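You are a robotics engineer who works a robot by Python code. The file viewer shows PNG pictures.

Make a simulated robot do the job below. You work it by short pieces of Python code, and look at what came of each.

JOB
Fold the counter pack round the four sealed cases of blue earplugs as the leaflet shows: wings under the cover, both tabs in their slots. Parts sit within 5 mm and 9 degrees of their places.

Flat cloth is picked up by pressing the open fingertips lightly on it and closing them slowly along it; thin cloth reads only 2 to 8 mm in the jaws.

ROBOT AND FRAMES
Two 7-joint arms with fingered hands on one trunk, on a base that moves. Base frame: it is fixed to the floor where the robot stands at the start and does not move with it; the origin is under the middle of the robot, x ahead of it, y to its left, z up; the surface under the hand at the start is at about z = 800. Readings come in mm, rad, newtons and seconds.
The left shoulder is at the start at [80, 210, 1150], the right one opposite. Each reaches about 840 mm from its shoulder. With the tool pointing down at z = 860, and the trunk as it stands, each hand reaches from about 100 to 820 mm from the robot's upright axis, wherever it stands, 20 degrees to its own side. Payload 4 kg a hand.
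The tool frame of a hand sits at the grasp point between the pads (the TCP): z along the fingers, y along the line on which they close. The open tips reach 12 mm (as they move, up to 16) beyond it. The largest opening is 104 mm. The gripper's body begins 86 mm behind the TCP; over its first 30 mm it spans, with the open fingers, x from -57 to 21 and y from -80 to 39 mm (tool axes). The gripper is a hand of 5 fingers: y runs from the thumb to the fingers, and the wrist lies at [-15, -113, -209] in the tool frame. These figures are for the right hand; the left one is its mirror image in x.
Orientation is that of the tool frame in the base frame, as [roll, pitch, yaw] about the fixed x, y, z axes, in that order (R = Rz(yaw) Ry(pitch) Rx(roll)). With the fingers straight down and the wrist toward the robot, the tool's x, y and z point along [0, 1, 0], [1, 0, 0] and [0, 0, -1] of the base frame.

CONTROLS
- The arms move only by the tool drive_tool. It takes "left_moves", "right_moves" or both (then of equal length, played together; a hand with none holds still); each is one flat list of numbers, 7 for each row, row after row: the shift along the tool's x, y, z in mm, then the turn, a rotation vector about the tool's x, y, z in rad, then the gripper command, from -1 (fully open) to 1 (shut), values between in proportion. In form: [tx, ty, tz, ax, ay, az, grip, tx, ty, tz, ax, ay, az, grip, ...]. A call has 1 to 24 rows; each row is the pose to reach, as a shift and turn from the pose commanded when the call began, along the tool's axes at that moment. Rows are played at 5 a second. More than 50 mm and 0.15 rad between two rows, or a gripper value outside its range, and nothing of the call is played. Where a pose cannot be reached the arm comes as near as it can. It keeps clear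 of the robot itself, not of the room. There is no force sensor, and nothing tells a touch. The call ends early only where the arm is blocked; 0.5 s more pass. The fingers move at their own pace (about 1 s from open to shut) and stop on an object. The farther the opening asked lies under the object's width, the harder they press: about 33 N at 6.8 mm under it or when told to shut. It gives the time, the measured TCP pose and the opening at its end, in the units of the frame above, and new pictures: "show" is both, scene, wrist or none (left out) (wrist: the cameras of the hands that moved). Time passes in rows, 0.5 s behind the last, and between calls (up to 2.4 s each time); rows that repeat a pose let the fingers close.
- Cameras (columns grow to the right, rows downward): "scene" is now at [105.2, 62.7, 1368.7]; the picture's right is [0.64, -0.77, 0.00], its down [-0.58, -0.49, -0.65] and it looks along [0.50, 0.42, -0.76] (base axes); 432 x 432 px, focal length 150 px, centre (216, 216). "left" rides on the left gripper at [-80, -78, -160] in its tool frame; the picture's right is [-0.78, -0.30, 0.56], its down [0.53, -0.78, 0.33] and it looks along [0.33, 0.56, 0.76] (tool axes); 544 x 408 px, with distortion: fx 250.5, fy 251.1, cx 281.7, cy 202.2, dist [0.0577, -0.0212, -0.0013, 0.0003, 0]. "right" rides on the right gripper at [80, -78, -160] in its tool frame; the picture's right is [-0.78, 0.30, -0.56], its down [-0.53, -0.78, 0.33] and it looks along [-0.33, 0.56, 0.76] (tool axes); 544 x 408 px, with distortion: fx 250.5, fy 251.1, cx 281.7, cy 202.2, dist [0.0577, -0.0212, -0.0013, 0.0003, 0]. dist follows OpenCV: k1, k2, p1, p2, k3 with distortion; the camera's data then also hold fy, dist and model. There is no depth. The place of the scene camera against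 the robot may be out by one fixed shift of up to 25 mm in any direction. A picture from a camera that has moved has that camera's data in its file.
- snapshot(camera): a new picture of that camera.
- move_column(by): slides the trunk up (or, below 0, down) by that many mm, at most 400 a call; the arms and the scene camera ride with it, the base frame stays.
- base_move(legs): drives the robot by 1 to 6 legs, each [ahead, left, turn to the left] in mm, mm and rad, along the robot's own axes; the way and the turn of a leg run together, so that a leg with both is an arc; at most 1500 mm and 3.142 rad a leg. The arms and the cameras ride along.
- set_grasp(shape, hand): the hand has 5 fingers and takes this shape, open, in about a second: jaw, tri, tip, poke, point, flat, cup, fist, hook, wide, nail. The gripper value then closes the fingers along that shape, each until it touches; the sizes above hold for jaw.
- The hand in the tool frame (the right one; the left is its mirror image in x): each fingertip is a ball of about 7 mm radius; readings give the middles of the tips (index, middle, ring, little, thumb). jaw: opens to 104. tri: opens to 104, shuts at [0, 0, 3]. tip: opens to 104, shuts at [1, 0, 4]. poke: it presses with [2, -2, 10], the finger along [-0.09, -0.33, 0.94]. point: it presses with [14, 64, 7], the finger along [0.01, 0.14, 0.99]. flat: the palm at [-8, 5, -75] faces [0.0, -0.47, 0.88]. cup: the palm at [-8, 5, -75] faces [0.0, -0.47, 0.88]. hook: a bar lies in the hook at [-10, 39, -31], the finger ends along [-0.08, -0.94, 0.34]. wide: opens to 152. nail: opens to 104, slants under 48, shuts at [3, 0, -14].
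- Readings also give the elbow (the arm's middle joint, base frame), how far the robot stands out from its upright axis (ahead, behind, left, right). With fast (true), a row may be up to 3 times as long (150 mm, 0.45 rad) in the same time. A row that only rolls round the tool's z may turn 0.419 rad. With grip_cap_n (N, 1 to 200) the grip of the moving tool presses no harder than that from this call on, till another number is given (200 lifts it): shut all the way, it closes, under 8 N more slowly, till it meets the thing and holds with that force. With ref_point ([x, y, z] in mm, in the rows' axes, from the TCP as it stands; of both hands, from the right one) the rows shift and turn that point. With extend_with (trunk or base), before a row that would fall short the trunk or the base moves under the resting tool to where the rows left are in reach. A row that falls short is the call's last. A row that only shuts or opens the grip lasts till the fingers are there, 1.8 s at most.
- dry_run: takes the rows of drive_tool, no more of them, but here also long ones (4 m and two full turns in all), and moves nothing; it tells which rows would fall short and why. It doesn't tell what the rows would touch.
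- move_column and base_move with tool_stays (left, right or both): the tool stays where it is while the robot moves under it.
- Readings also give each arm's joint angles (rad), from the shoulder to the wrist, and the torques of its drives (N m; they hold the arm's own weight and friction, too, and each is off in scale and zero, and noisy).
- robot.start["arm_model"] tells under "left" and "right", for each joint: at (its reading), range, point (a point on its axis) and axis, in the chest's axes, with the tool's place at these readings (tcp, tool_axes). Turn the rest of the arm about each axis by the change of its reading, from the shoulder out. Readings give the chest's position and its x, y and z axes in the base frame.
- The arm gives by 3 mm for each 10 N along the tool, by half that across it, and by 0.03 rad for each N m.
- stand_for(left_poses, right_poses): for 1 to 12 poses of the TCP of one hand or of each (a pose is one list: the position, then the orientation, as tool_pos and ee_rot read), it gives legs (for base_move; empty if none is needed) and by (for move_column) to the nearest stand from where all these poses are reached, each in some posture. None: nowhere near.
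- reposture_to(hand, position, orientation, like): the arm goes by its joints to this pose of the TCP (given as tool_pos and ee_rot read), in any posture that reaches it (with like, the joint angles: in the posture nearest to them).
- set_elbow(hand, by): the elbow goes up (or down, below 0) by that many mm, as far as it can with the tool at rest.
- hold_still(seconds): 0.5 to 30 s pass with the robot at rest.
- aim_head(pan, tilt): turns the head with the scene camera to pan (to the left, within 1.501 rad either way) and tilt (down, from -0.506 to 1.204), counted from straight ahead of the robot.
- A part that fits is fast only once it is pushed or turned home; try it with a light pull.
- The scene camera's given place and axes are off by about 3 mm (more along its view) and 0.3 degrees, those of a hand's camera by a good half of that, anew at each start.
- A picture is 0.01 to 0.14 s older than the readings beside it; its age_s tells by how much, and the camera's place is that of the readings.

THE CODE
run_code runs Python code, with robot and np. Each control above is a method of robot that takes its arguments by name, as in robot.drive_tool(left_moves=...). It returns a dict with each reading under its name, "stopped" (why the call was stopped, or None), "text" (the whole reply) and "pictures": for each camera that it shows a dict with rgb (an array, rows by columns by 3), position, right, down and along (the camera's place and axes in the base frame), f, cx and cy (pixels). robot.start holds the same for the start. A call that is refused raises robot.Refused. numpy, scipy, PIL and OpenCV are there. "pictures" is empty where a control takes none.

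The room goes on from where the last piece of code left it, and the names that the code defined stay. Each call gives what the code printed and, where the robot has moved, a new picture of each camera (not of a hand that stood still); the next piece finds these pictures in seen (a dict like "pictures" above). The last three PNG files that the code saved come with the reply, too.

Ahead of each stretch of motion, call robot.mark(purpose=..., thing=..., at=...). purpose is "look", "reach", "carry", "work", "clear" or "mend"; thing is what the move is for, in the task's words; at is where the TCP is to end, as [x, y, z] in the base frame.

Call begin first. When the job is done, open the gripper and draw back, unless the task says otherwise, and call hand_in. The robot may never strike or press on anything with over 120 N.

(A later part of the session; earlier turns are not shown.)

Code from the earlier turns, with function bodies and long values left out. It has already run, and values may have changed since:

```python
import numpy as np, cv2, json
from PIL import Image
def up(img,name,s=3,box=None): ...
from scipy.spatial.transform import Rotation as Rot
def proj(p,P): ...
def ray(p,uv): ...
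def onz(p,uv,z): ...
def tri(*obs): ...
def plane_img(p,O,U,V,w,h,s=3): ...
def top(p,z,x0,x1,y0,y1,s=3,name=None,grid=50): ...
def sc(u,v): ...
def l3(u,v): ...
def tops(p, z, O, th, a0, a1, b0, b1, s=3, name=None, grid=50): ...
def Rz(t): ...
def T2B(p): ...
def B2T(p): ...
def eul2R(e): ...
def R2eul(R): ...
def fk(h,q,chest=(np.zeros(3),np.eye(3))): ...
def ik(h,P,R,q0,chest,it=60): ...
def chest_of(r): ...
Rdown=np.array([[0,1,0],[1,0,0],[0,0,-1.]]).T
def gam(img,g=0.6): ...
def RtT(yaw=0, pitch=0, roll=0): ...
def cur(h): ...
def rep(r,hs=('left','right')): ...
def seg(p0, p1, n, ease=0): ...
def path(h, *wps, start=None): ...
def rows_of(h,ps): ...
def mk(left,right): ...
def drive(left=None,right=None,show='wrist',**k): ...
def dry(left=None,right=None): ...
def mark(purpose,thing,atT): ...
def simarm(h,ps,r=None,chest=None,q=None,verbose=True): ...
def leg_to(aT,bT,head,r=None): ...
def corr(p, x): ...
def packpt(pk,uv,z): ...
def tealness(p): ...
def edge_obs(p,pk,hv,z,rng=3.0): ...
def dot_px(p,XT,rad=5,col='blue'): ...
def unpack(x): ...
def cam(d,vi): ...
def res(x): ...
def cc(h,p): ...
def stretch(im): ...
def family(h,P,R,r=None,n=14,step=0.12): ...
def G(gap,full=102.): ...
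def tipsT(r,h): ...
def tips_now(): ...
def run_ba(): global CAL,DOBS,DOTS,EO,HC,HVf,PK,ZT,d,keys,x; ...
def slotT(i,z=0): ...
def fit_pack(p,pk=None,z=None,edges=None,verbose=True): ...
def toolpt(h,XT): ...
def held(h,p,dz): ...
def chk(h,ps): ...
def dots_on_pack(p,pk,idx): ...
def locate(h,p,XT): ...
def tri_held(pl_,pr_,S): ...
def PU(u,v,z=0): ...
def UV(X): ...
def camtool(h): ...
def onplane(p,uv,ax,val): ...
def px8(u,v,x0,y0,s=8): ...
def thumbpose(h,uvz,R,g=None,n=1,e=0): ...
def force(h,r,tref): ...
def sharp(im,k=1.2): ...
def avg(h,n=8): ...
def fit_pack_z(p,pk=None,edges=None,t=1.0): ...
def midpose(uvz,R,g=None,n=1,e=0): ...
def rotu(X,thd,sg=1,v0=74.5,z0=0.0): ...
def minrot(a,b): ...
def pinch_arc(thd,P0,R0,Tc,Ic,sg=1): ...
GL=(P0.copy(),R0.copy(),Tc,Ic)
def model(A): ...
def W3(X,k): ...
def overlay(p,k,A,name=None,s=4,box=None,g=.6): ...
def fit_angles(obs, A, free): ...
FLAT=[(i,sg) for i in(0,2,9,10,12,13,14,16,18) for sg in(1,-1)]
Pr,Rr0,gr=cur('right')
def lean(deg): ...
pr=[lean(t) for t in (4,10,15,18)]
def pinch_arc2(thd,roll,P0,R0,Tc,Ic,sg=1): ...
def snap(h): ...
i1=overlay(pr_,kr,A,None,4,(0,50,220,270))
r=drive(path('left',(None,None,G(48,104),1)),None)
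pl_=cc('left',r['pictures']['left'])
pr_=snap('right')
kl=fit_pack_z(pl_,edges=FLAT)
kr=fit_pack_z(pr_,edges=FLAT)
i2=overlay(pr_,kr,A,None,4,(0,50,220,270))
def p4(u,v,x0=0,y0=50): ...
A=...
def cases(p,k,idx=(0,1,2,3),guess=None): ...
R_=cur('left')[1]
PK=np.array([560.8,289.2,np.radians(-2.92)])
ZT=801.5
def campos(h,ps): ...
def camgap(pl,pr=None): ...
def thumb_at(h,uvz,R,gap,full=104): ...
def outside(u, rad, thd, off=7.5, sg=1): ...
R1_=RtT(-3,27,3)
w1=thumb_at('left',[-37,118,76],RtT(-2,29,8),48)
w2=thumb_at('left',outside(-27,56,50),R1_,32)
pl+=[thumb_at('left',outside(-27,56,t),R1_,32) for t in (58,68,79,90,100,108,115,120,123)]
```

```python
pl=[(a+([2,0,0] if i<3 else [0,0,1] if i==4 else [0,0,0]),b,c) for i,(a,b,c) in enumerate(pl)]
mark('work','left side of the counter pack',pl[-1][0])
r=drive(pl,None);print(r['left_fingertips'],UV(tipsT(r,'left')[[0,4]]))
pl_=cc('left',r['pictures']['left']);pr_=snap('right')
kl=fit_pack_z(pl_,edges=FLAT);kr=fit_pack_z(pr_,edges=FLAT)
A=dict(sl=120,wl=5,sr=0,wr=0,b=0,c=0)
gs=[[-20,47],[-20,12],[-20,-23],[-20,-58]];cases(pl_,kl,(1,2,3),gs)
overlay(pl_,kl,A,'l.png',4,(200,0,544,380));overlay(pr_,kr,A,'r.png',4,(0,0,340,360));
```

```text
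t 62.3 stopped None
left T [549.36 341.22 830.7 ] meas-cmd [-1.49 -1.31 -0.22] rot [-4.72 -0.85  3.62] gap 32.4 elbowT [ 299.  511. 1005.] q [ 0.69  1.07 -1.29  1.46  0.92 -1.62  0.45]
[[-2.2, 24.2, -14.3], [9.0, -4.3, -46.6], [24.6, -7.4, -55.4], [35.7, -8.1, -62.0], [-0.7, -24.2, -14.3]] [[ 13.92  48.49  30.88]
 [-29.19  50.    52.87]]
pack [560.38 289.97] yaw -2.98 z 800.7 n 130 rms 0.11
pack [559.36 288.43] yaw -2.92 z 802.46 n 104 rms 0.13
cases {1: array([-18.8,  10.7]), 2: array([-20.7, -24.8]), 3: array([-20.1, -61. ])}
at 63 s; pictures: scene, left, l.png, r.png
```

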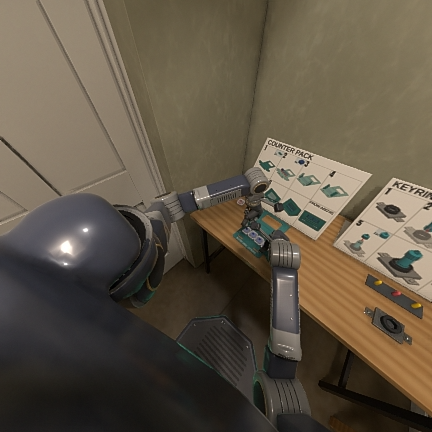

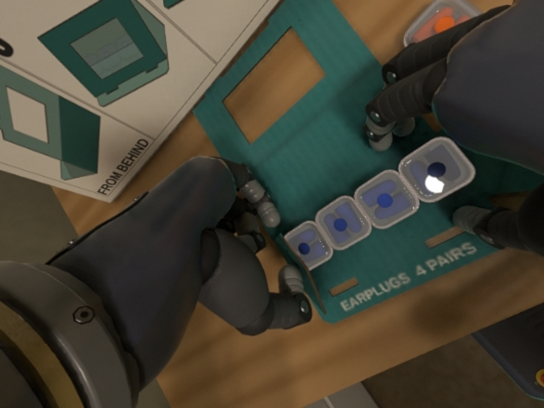

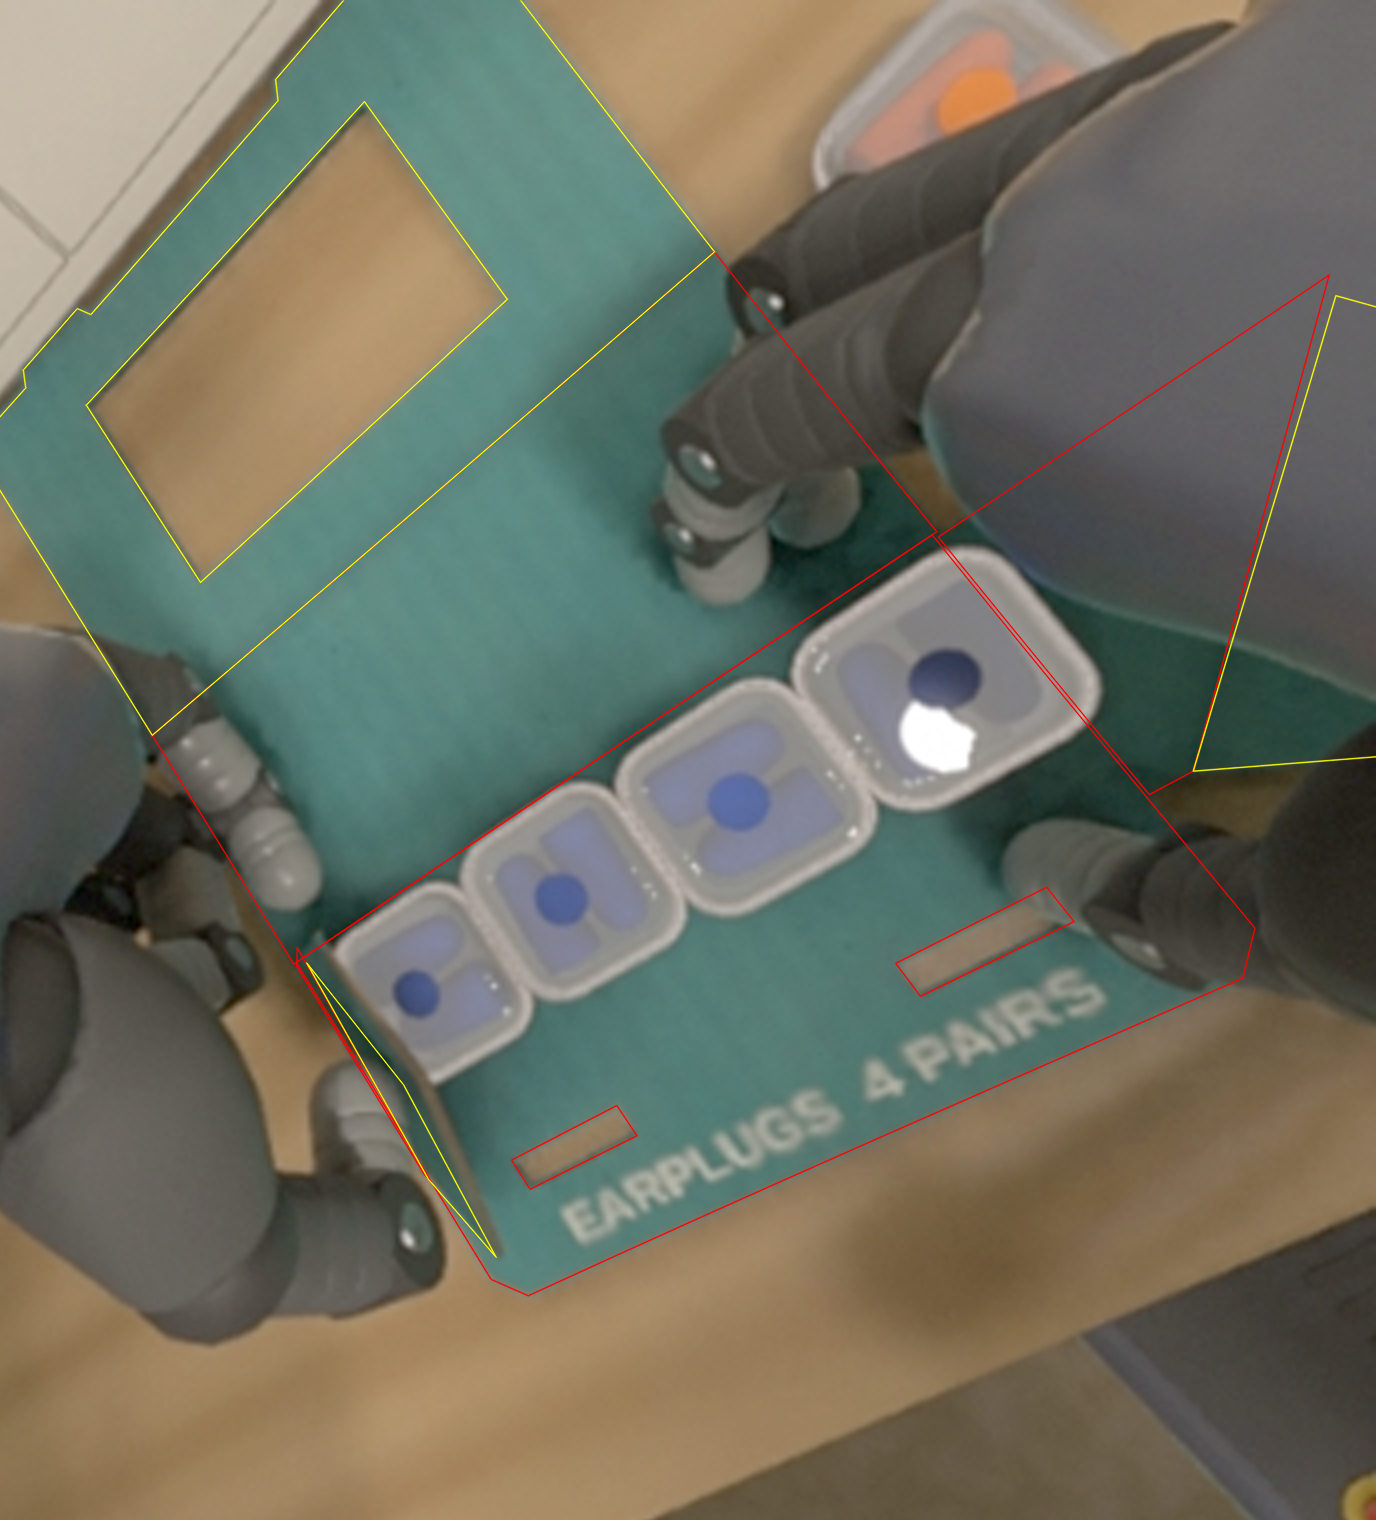

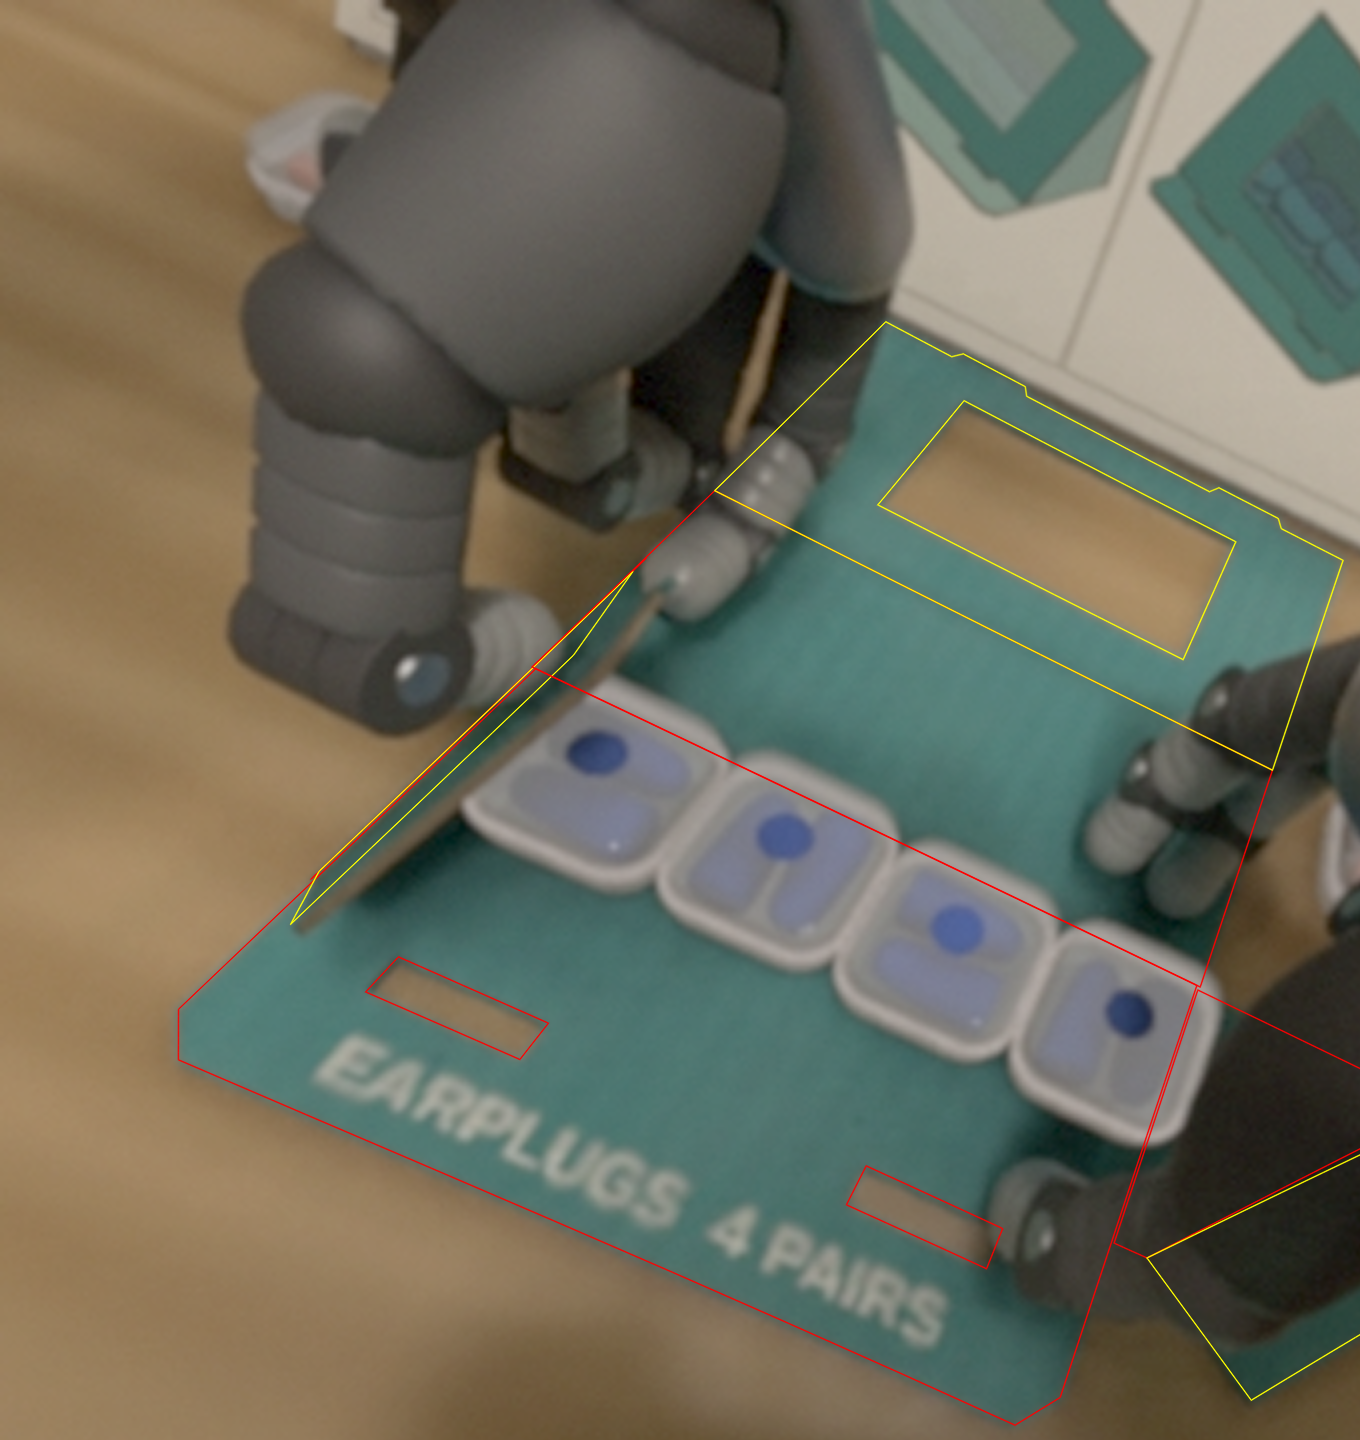

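```python
A=fit_angles([(pr_,kr,'sl',2,p4(668,588,0,0)),(pr_,kr,'wl',1,p4(298,930,0,0)),(pl_,kl,'wl',1,p4(500,1254,200,0)),(pl_,kl,'sl',2,p4(322,935,200,0))],dict(A,sl=125),['sl','wl'])
SHAPE={'left':'nail','right':'tri'}
def hand_spheres(h,g,shape=None):
    shape=shape or SHAPE[h];gap=(1-g)/2*104;S=[]
    def cap(pts,rs,nm):
        for (a,b,ra,rb) in zip(pts,pts[1:],rs,rs[1:]):
            for s in np.linspace(0,1,4): S.append((np.array(a,float)*(1-s)+np.array(b,float)*s,ra*(1-s)+rb*s,nm))
    y=gap/2+7;s=np.clip((104-gap)/56,0,1) if shape=='nail' else 0
    mix=lambda a,b:np.array(a,float)*(1-s)+np.array(b,float)*s
    xi=-8.5 if shape=='tri' else -1
    cap([mix([xi,y,3],[-2,y,-14]),mix([xi,y+1,-19],[-2,y+21,-18.5]),mix([xi-2,y*.4+31,-42],[-4,y*.5+38,-42]),[-10,35,-82]],[7,8,9,12],'index')
    cap([mix([0,-y,2.5],[-1,-y,-14.5]),mix([0,-y*.6-17,-19],[-1,-y-23,-22]),[0,-50,-55],[-2,-42,-80]],[7.5,9.5,12,24],'thumb')
    if shape=='tri': cap([[9,y,4],[9,y+1,-19],[9,y*.4+31,-42],[9,35,-82]],[7,8,9,12],'middle')
    else: cap([[9,-4,-47],[9,8,-33],[9,30,-38],[9,35,-82]],[7,8,9,12],'middle')
    cap([[25,-7,-56],[25,5,-41],[26,27,-46],[28,30,-85]],[7,8,9,12],'ring');cap([[36,-8,-62],[40,3,-50],[44,20,-54],[46,22,-88]],[6,7,8,11],'little')
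    cap([[-2,15,-95],[5,-45,-135],[15,-80,-170],[15,-113,-209]],[22,32,38,55],'palm');cap([[36,10,-97],[25,-45,-135]],[22,32],'palm')
    cap([[-85,-86,-171],[-40,-85,-172]],[22,12],'camera')
    C=np.array([x[0] for x in S]);C[:,0]*=1 if h=='left' else -1
    return C,np.array([x[1] for x in S]),[x[2] for x in S]
from matplotlib.path import Path as MPath
def polydist(X,V,hole=None):
    n=np.cross(V[1]-V[0],V[-1]-V[0]);n=n/np.linalg.norm(n);e1=(V[1]-V[0])/np.linalg.norm(V[1]-V[0]);e2=np.cross(n,e1);f=lambda Y:np.c_[(Y-V[0])@e1,(Y-V[0])@e2]
    ins=MPath(f(V)).contains_points(f(X));dd=np.full(len(X),1e9)
    if hole is not None: ins&=~MPath(f(hole)).contains_points(f(X))
    for W in [V]+([hole] if hole is not None else []):
        for a,b in zip(W,np.roll(W,-1,0)):
            t=np.clip((X-a)@(b-a)/((b-a)@(b-a)),0,1);dd=np.minimum(dd,np.linalg.norm(X-a-t[:,None]*(b-a),axis=1))
    return np.where(ins,np.abs((X-V[0])@n),dd)
def boxdist(X,c,hw): q=np.abs(X-c)-hw;return np.linalg.norm(np.maximum(q,0),axis=1)+np.minimum(q.max(1),0)
def world_spheres(h,pose,shape=None):
    C,rad,nm=hand_spheres(h,pose[2],shape);return C@pose[1].T+pose[0],rad,nm
def clearance(h,ps,A,other=None,lim=12,shape=None,oshape=None,skip=()):
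    o='right' if h=='left' else 'left'
    for i,ps_ in enumerate(ps):
        M=model(A[min(i,len(A)-1)] if isinstance(A,list) else A)
        X,rad,nm=world_spheres(h,ps_,shape);U_=UV(X)-[0,0,1];D={}
        for n in('sl','wl','sr','wr','b','c'):
            if n not in skip and M[n][:,2].max()>2: D[n]=polydist(U_,M[n],M['win'] if n=='c' else None)
        D['cases']=boxdist(U_,[-20,0,8],[17.5,73,8.2]);D['table']=np.where(X[:,0]>425-rad,X[:,2]-ZT,999)
        D['orange']=np.minimum(boxdist(X,[603.8,177.5,810],[18,18,8]),boxdist(X,[667.4,469,810],[18,18,8]))
        D['leaflet']=-(X-[716,300,ZT])@np.array([.853,.015,-.52]);D['wall']=655-X[:,1]
        Y,rad2,nm2=world_spheres(o,other[min(i,len(other)-1)] if other else cur(o),oshape);D['hand']=(np.linalg.norm(X[:,None]-Y[None],axis=2)-rad2).min(1)
        out=['%s/%s %.0f'%(k,nm[np.argmin(v-rad)],(v-rad).min()) for k,v in D.items() if (v-rad).min()<(lim if k not in('hand','wall','leaflet') else 25)]
        if out: print(h,i,', '.join(out))
IDX={'left':np.array([0.3,57.9,2.3]),'right':np.array([-0.3,57.9,2.3])}
def index_at(h,uvz,R): return (PU(*uvz)-R@IDX[h],R,-1.0)
pl=[thumb_at('left',outside(-27,56,t),R1_,32) for t in (117,105,91,78)]
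PKs=PK.copy();Pr,Rr0,gr=cur('right')
pl+=path('left',(PU(-8,135,60),RtT(-14,22,2),G(60,104),2),start=pl[-1])
PK=PKs+[-15,0,0]
Rh=RtT(-90,10);hv_=index_at('left',[45,35,25],Rh)
pl+=path('left',(PU(35,125,70),RtT(-58,14),-1.0,6),(*hv_,5,2),start=pl[-1])
pr=[cur('right')]*5+path('right',(Pr+[-16,0,0],None,None,4,1))
chk('left',pl);A=dict(sl=88,wl=3,sr=0,wr=0,b=0,c=0)
PK=PKs.copy();clearance('left',pl[:7],A,pr);PK=PKs+[-15,0,0];print('--');clearance('left',pl[7:],A,pr[-1:]);PK=PKs.copy()
o=simarm('left',pl);t=dry(pl,pr)
```

```text
{'sl': np.float64(125.1), 'wl': np.float64(1.6)} res [ 1.1 -1.6 -0.  -0.3  0.1 -0.2 -0.1 -0.9]
Traceback (most recent call last):
  File "code47", line 21, in <module>
    from matplotlib.path import Path as MPath
ModuleNotFoundError: No module named 'matplotlib'
at 63 s; pictures: none, as the robot has not moved
```

```python
def inside(P2,V2):
    x,y=P2.T;c=np.zeros(len(P2),bool)
    for (x1,y1),(x2,y2) in zip(V2,np.roll(V2,-1,0)):
        c^=((y1>y)!=(y2>y))&(x<(x2-x1)*(y-y1)/(y2-y1+1e-12)+x1)
    return c
def polydist(X,V,hole=None):
    n=np.cross(V[1]-V[0],V[-1]-V[0]);n=n/np.linalg.norm(n);e1=(V[1]-V[0])/np.linalg.norm(V[1]-V[0]);e2=np.cross(n,e1);f=lambda Y:np.c_[(Y-V[0])@e1,(Y-V[0])@e2]
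    ins=inside(f(X),f(V));dd=np.full(len(X),1e9)
    if hole is not None: ins&=~inside(f(X),f(hole))
    for W in [V]+([hole] if hole is not None else []):
        for a,b in zip(W,np.roll(W,-1,0)):
            t=np.clip((X-a)@(b-a)/((b-a)@(b-a)),0,1);dd=np.minimum(dd,np.linalg.norm(X-a-t[:,None]*(b-a),axis=1))
    return np.where(ins,np.abs((X-V[0])@n),dd)
def boxdist(X,c,hw): q=np.abs(X-c)-hw;return np.linalg.norm(np.maximum(q,0),axis=1)+np.minimum(q.max(1),0)
def world_spheres(h,pose,shape=None):
    C,rad,nm=hand_spheres(h,pose[2],shape);return C@pose[1].T+pose[0],rad,nm
def clearance(h,ps,A,other=None,lim=12,shape=None,oshape=None,skip=()):
    o='right' if h=='left' else 'left'
    for i,ps_ in enumerate(ps):
        M=model(A[min(i,len(A)-1)] if isinstance(A,list) else A)
        X,rad,nm=world_spheres(h,ps_,shape);U_=UV(X)-[0,0,1];D={}
        for n in('sl','wl','sr','wr','b','c'):
            if n not in skip and M[n][:,2].max()>2: D[n]=polydist(U_,M[n],M['win'] if n=='c' else None)
        D['cases']=boxdist(U_,[-20,0,8],[17.5,73,8.2]);D['table']=np.where(X[:,0]>425-rad,X[:,2]-ZT,999)
        D['orange']=np.minimum(boxdist(X,[603.8,177.5,810],[18,18,8]),boxdist(X,[667.4,469,810],[18,18,8]))
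        D['leaflet']=-(X-[716,300,ZT])@np.array([.853,.015,-.52]);D['wall']=655-X[:,1]
        Y,rad2,nm2=world_spheres(o,other[min(i,len(other)-1)] if other else cur(o),oshape);D['hand']=(np.linalg.norm(X[:,None]-Y[None],axis=2)-rad2).min(1)
        out=['%s/%s %.0f'%(k,nm[np.argmin(v-rad)],(v-rad).min()) for k,v in D.items() if (v-rad).min()<(lim if k not in('hand','wall','leaflet') else 25)]
        if out: print(h,i,', '.join(out))
IDX={'left':np.array([0.3,57.9,2.3]),'right':np.array([-0.3,57.9,2.3])}
def index_at(h,uvz,R): return (PU(*uvz)-R@IDX[h],R,-1.0)
pl=[thumb_at('left',outside(-27,58,t),R1_,32) for t in (117,105,91,77,65,55)];chk('left',pl)
mark('clear','left side of the counter pack',pl[-1][0])
r=drive(pl,None)
pl_=cc('left',r['pictures']['left']);pr_=snap('right')
kl=fit_pack_z(pl_,edges=FLAT);kr=fit_pack_z(pr_,edges=FLAT)
A=dict(sl=80,wl=2,sr=0,wr=0,b=0,c=0)
gs=[[-20,46],[-20,11],[-20,-25],[-20,-61]];cases(pr_,kr,(0,1,2,3),gs)
overlay(pl_,kl,A,'l.png',4,(200,0,544,380));overlay(pr_,kr,A,'r.png',4,(0,0,340,360));
```

```text
left 6 rows, max step 14.3 mm 0.000 rad
t 65.0 stopped None
left T [555.06 405.36 821.5 ] meas-cmd [ 0.97 -0.69 -0.46] rot [-4.72 -0.85  3.62] gap 32.4 elbowT [ 277.  531. 1002.] q [ 0.81  1.08 -1.29  1.38  0.94 -1.57  0.28]
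pack [561.08 290.16] yaw -2.93 z 800.65 n 108 rms 0.11
pack [559.64 288.35] yaw -2.96 z 802.5 n 140 rms 0.15
cases {0: array([-18.9,  46. ]), 1: array([-18.2,  10.6]), 2: array([-20.1, -25. ]), 3: array([-20.6, -60.4])}
at 65 s; pictures: scene, left, l.png, r.png
```

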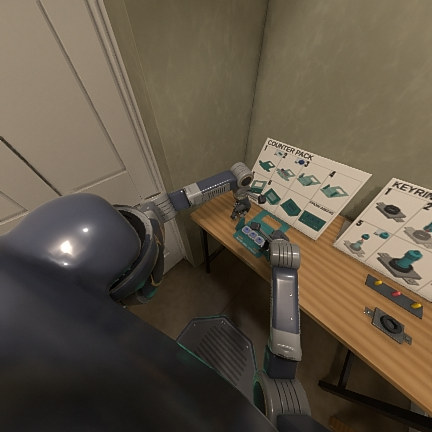

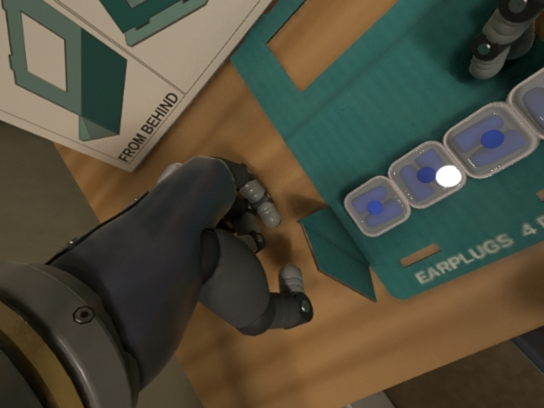

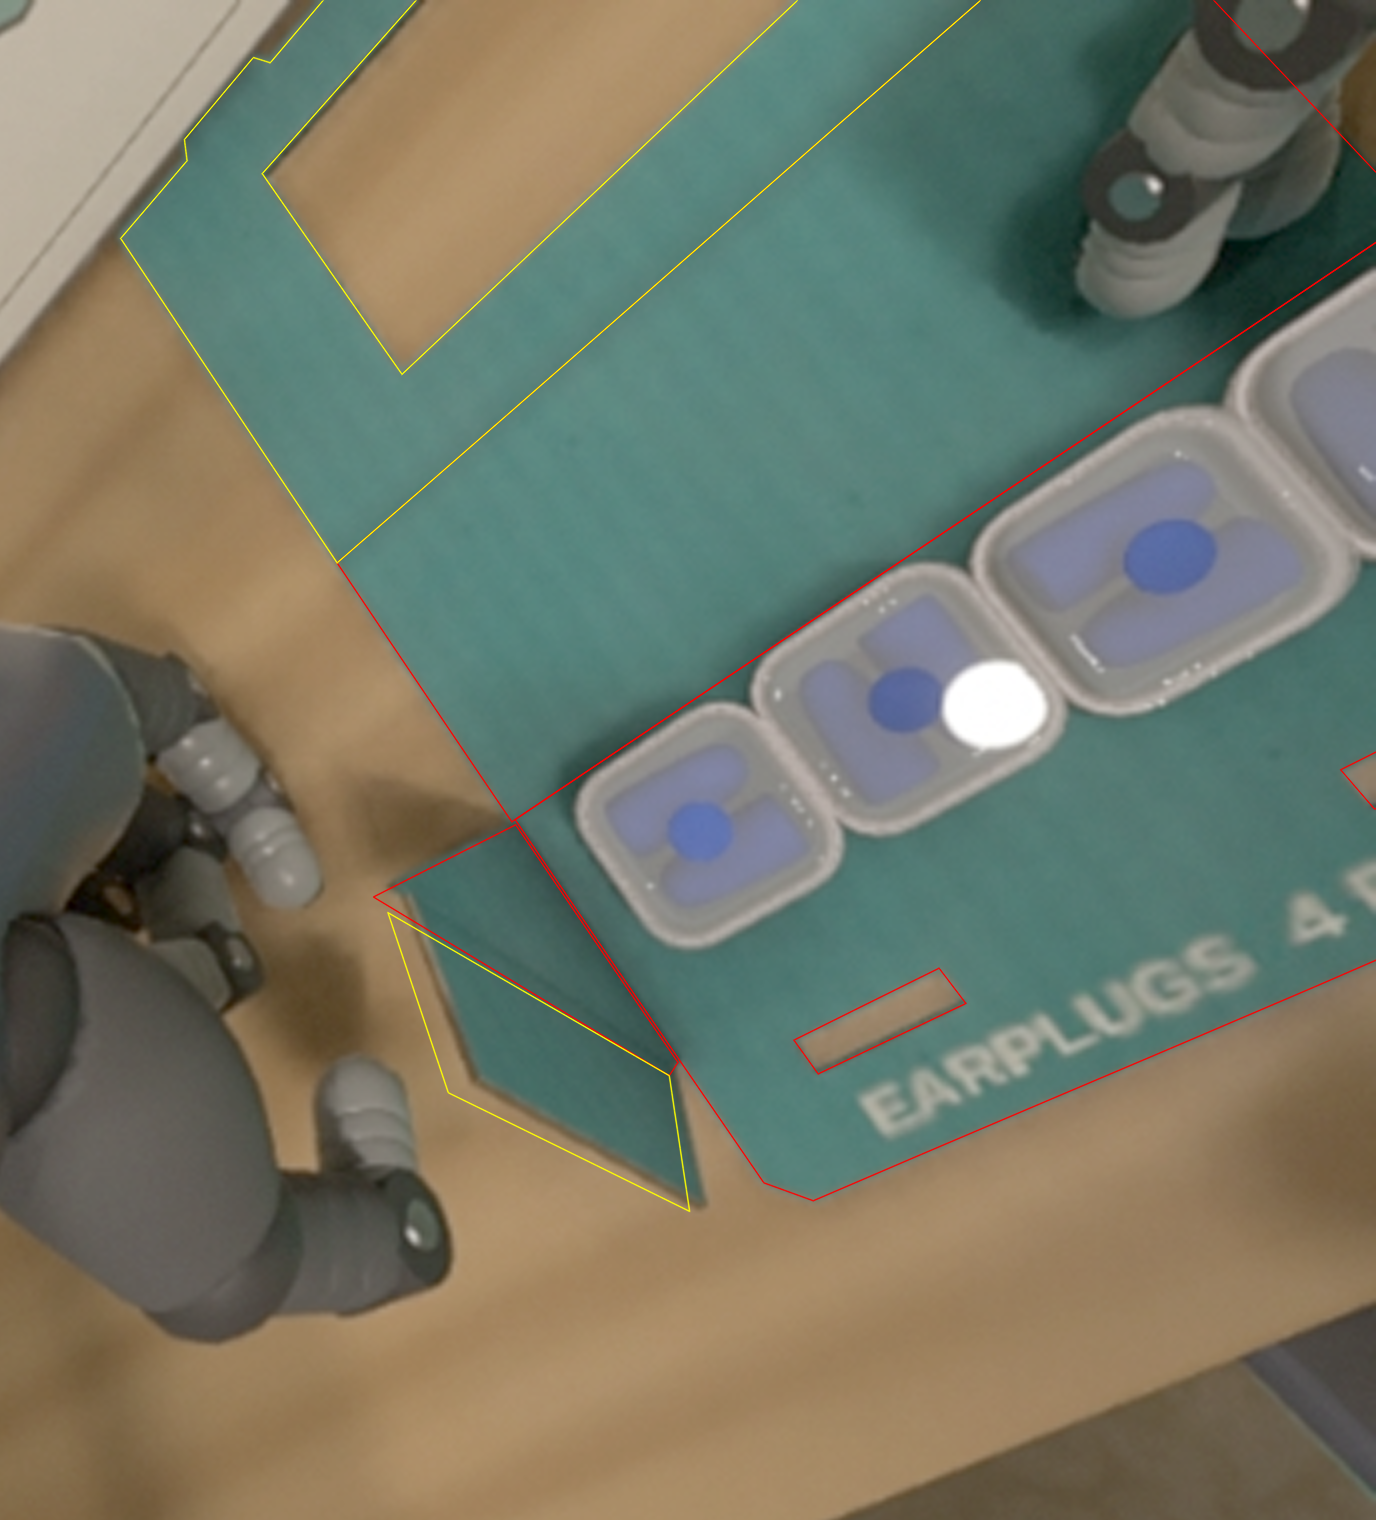

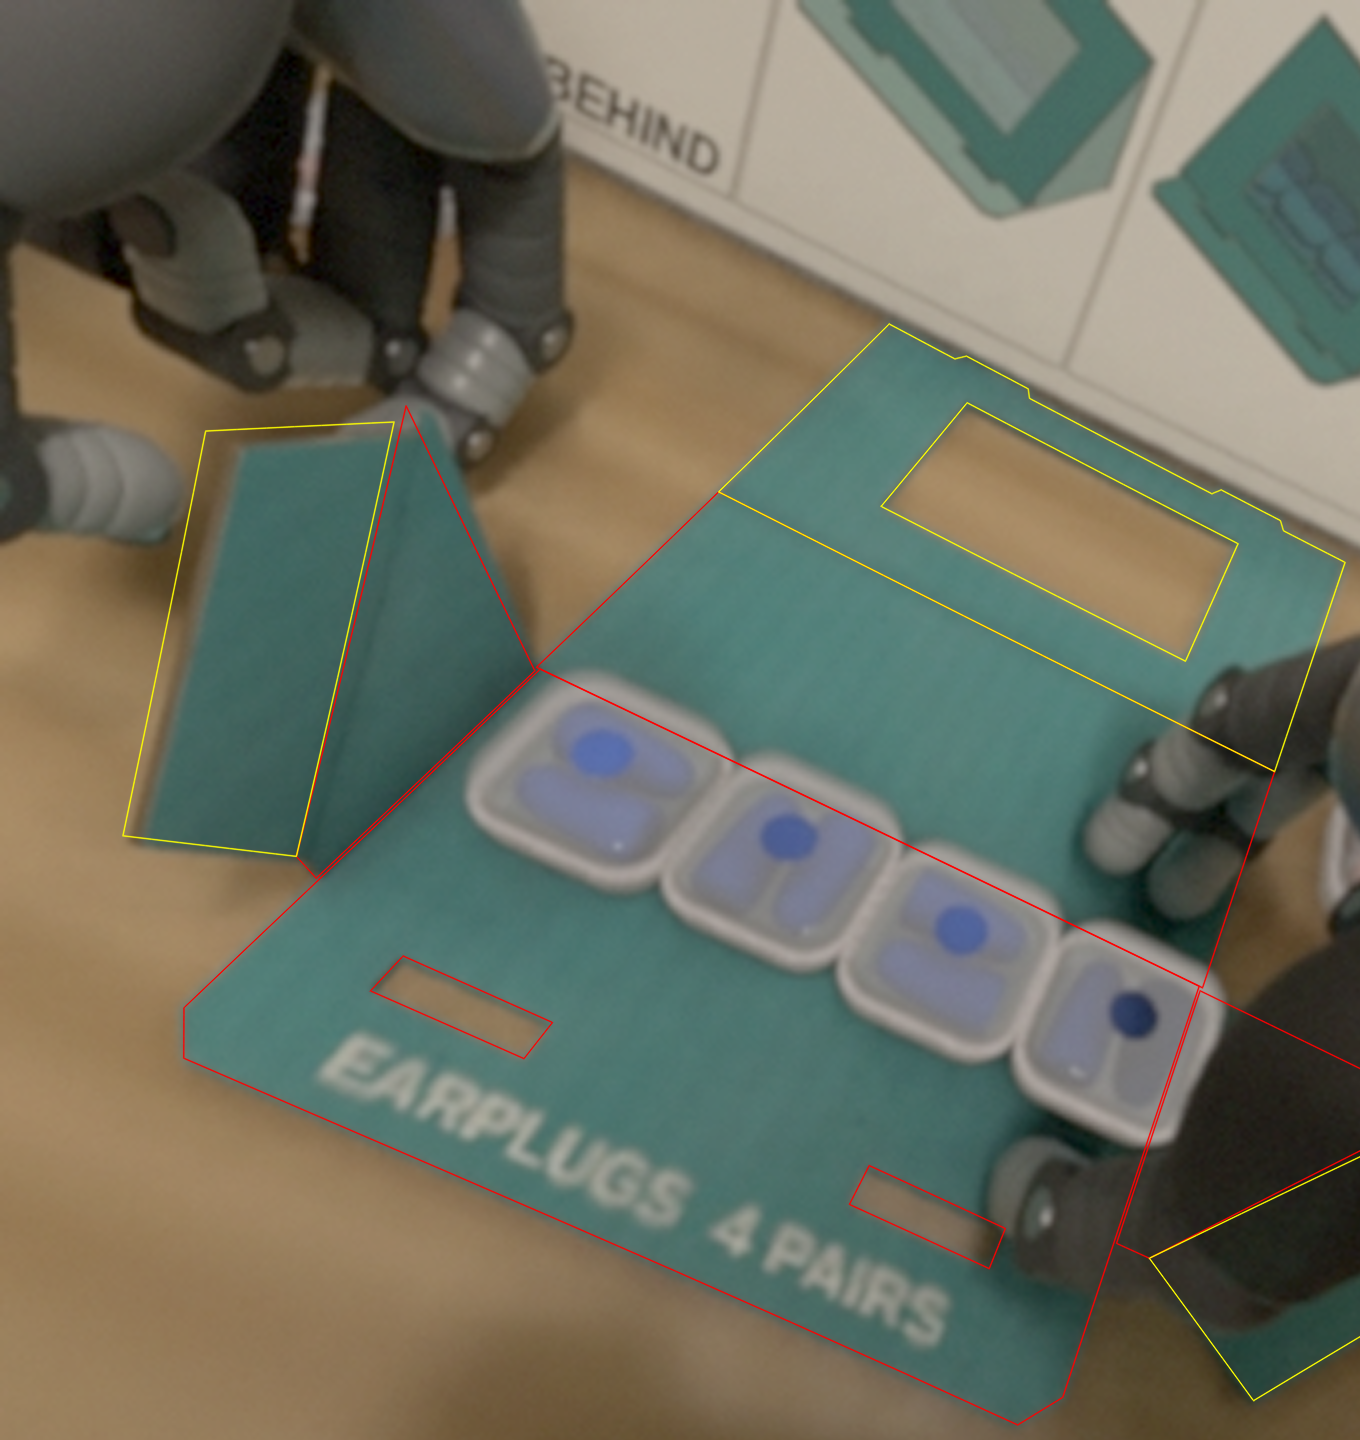

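```python
A=fit_angles([(pr_,kr,'sl',2,p4(422,412,0,0)),(pr_,kr,'wl',1,p4(138,846,0,0)),(pr_,kr,'wl',2,p4(233,446,0,0)),(pl_,kl,'wl',1,p4(702,1208,200,0)),(pl_,kl,'wl',2,p4(475,1082,200,0))],dict(A,sl=83),['sl','wl'])
PKs=PK.copy();Pr,Rr0,gr=cur('right')
w1=(PU(-5,135,55),RtT(-16,22,2),G(60,104))
PK=PKs+[-15,0,0]
Rh=RtT(-90,10);hv_=index_at('left',[45,35,22],Rh)
pl=path('left',(*w1,2),(PU(42,122,62),RtT(-58,14),-1.0,6),(*hv_,6,2))
pr=path('right',(Pr+[-16,0,0],None,None,4,1))
chk('left',pl)
clearance('left',pl,A,pr)
o=simarm('left',pl);t=dry(pl,pr)
```

```text
{'sl': np.float64(82.8), 'wl': np.float64(3.7)} res [ 0.1 -0.   0.1 -1.1  0.7 -0.8 -0.  -0.6 -0.8 -0.7]
left 14 rows, max step 20.0 mm 0.145 rad
left 0 q [ 0.84  1.11 -1.27  1.4   0.99 -1.55  0.14] err 0.0 elb [ 273.  537. 1012.] wr [ 543.  424. 1077.]
left 3 q [ 0.86  1.14 -1.22  1.36  1.14 -1.49 -0.26] err 0.0 elb [ 272.  543. 1021.] wr [ 548.  449. 1094.]
left 6 q [ 0.81  1.16 -1.19  1.24  1.29 -1.48 -0.68] err 0.0 elb [ 284.  538. 1026.] wr [ 567.  463. 1094.]
left 9 q [ 0.74  1.17 -1.18  1.11  1.42 -1.52 -1.1 ] err 0.0 elb [ 300.  526. 1026.] wr [ 589.  463. 1078.]
left 12 q [ 0.68  1.16 -1.18  1.03  1.48 -1.57 -1.36] err 0.0 elb [ 312.  515. 1025.] wr [ 605.  456. 1064.]
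left 13 q [ 0.67  1.16 -1.19  1.01  1.49 -1.58 -1.4 ] err 0.0 elb [ 315.  513. 1026.] wr [ 607.  454. 1061.]
every row is in reach
left fingertips at the last pose, as now bent (base frame): [[457.0, 513.0, 845.0], [461.0, 537.0, 883.0], [476.0, 544.0, 891.0], [487.0, 547.0, 898.0], [443.0, 558.0, 855.0]]
right fingertips at the last pose, as now bent (base frame): [[457.0, 400.0, 812.0], [461.0, 383.0, 806.0], [430.0, 338.0, 857.0], [433.0, 325.0, 859.0], [394.0, 371.0, 808.0]]
at 65 s; pictures: scene
```

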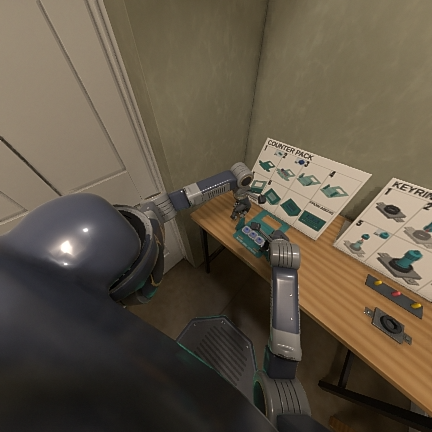

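```python
pr=path('right',(Pr+[-12.5,0,0],None,None,4,1))
mark('reach','counter pack (hold the back panel down)',hv_[0])
r=drive(pl,pr);print(r['left_fingertips'],UV(tipsT(r,'left')[[0,4]]))
pl_=cc('left',r['pictures']['left']);pr_=cc('right',r['pictures']['right'])
kr=fit_pack_z(pr_,pk=PKs+[-11,0,0],edges=FLAT);kl=fit_pack_z(pl_,pk=kr[:3],edges=FLAT)
cases(pr_,kr,(0,1,2,3),gs)
overlay(pl_,kl,A,'l.png',3);overlay(pr_,kr,A,'r.png',3);
```

```text
t 68.3 stopped None
left T [592.16 377.65 836.2 ] meas-cmd [-0.06 -0.83  0.38] rot [-6.94 -0.01  3.33] gap 96.4 elbowT [ 314.  515. 1021.] q [ 0.66  1.16 -1.16  1.02  1.48 -1.59 -1.4 ]
right T [525.3  235.36 814.8 ] meas-cmd [ 0.48 -0.07  3.56] rot [ 2.94 -9.2   9.27] gap 55.8 elbowT [194. -12. 866.] q [-1.15  0.38  0.51  1.66 -0.43 -1.28  0.78]
[[-0.5, 57.4, 1.8], [9.0, -4.3, -46.6], [24.6, -7.4, -55.4], [35.7, -8.1, -62.0], [0.5, -58.4, 1.7]] [[ 44.35  34.46  23.35]
 [ 39.16 148.51  42.77]]
pack [554.22 288.3 ] yaw -2.66 z 801.68 n 133 rms 0.14
pack [556.07 288.82] yaw -2.75 z 800.39 n 80 rms 0.1
cases {0: array([-19.1,  45.8]), 1: array([-18.2,  10.4]), 2: array([-19.9, -25.5]), 3: array([-20.3, -61.5])}
at 69 s; pictures: scene, right, left, l.png, r.png
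```

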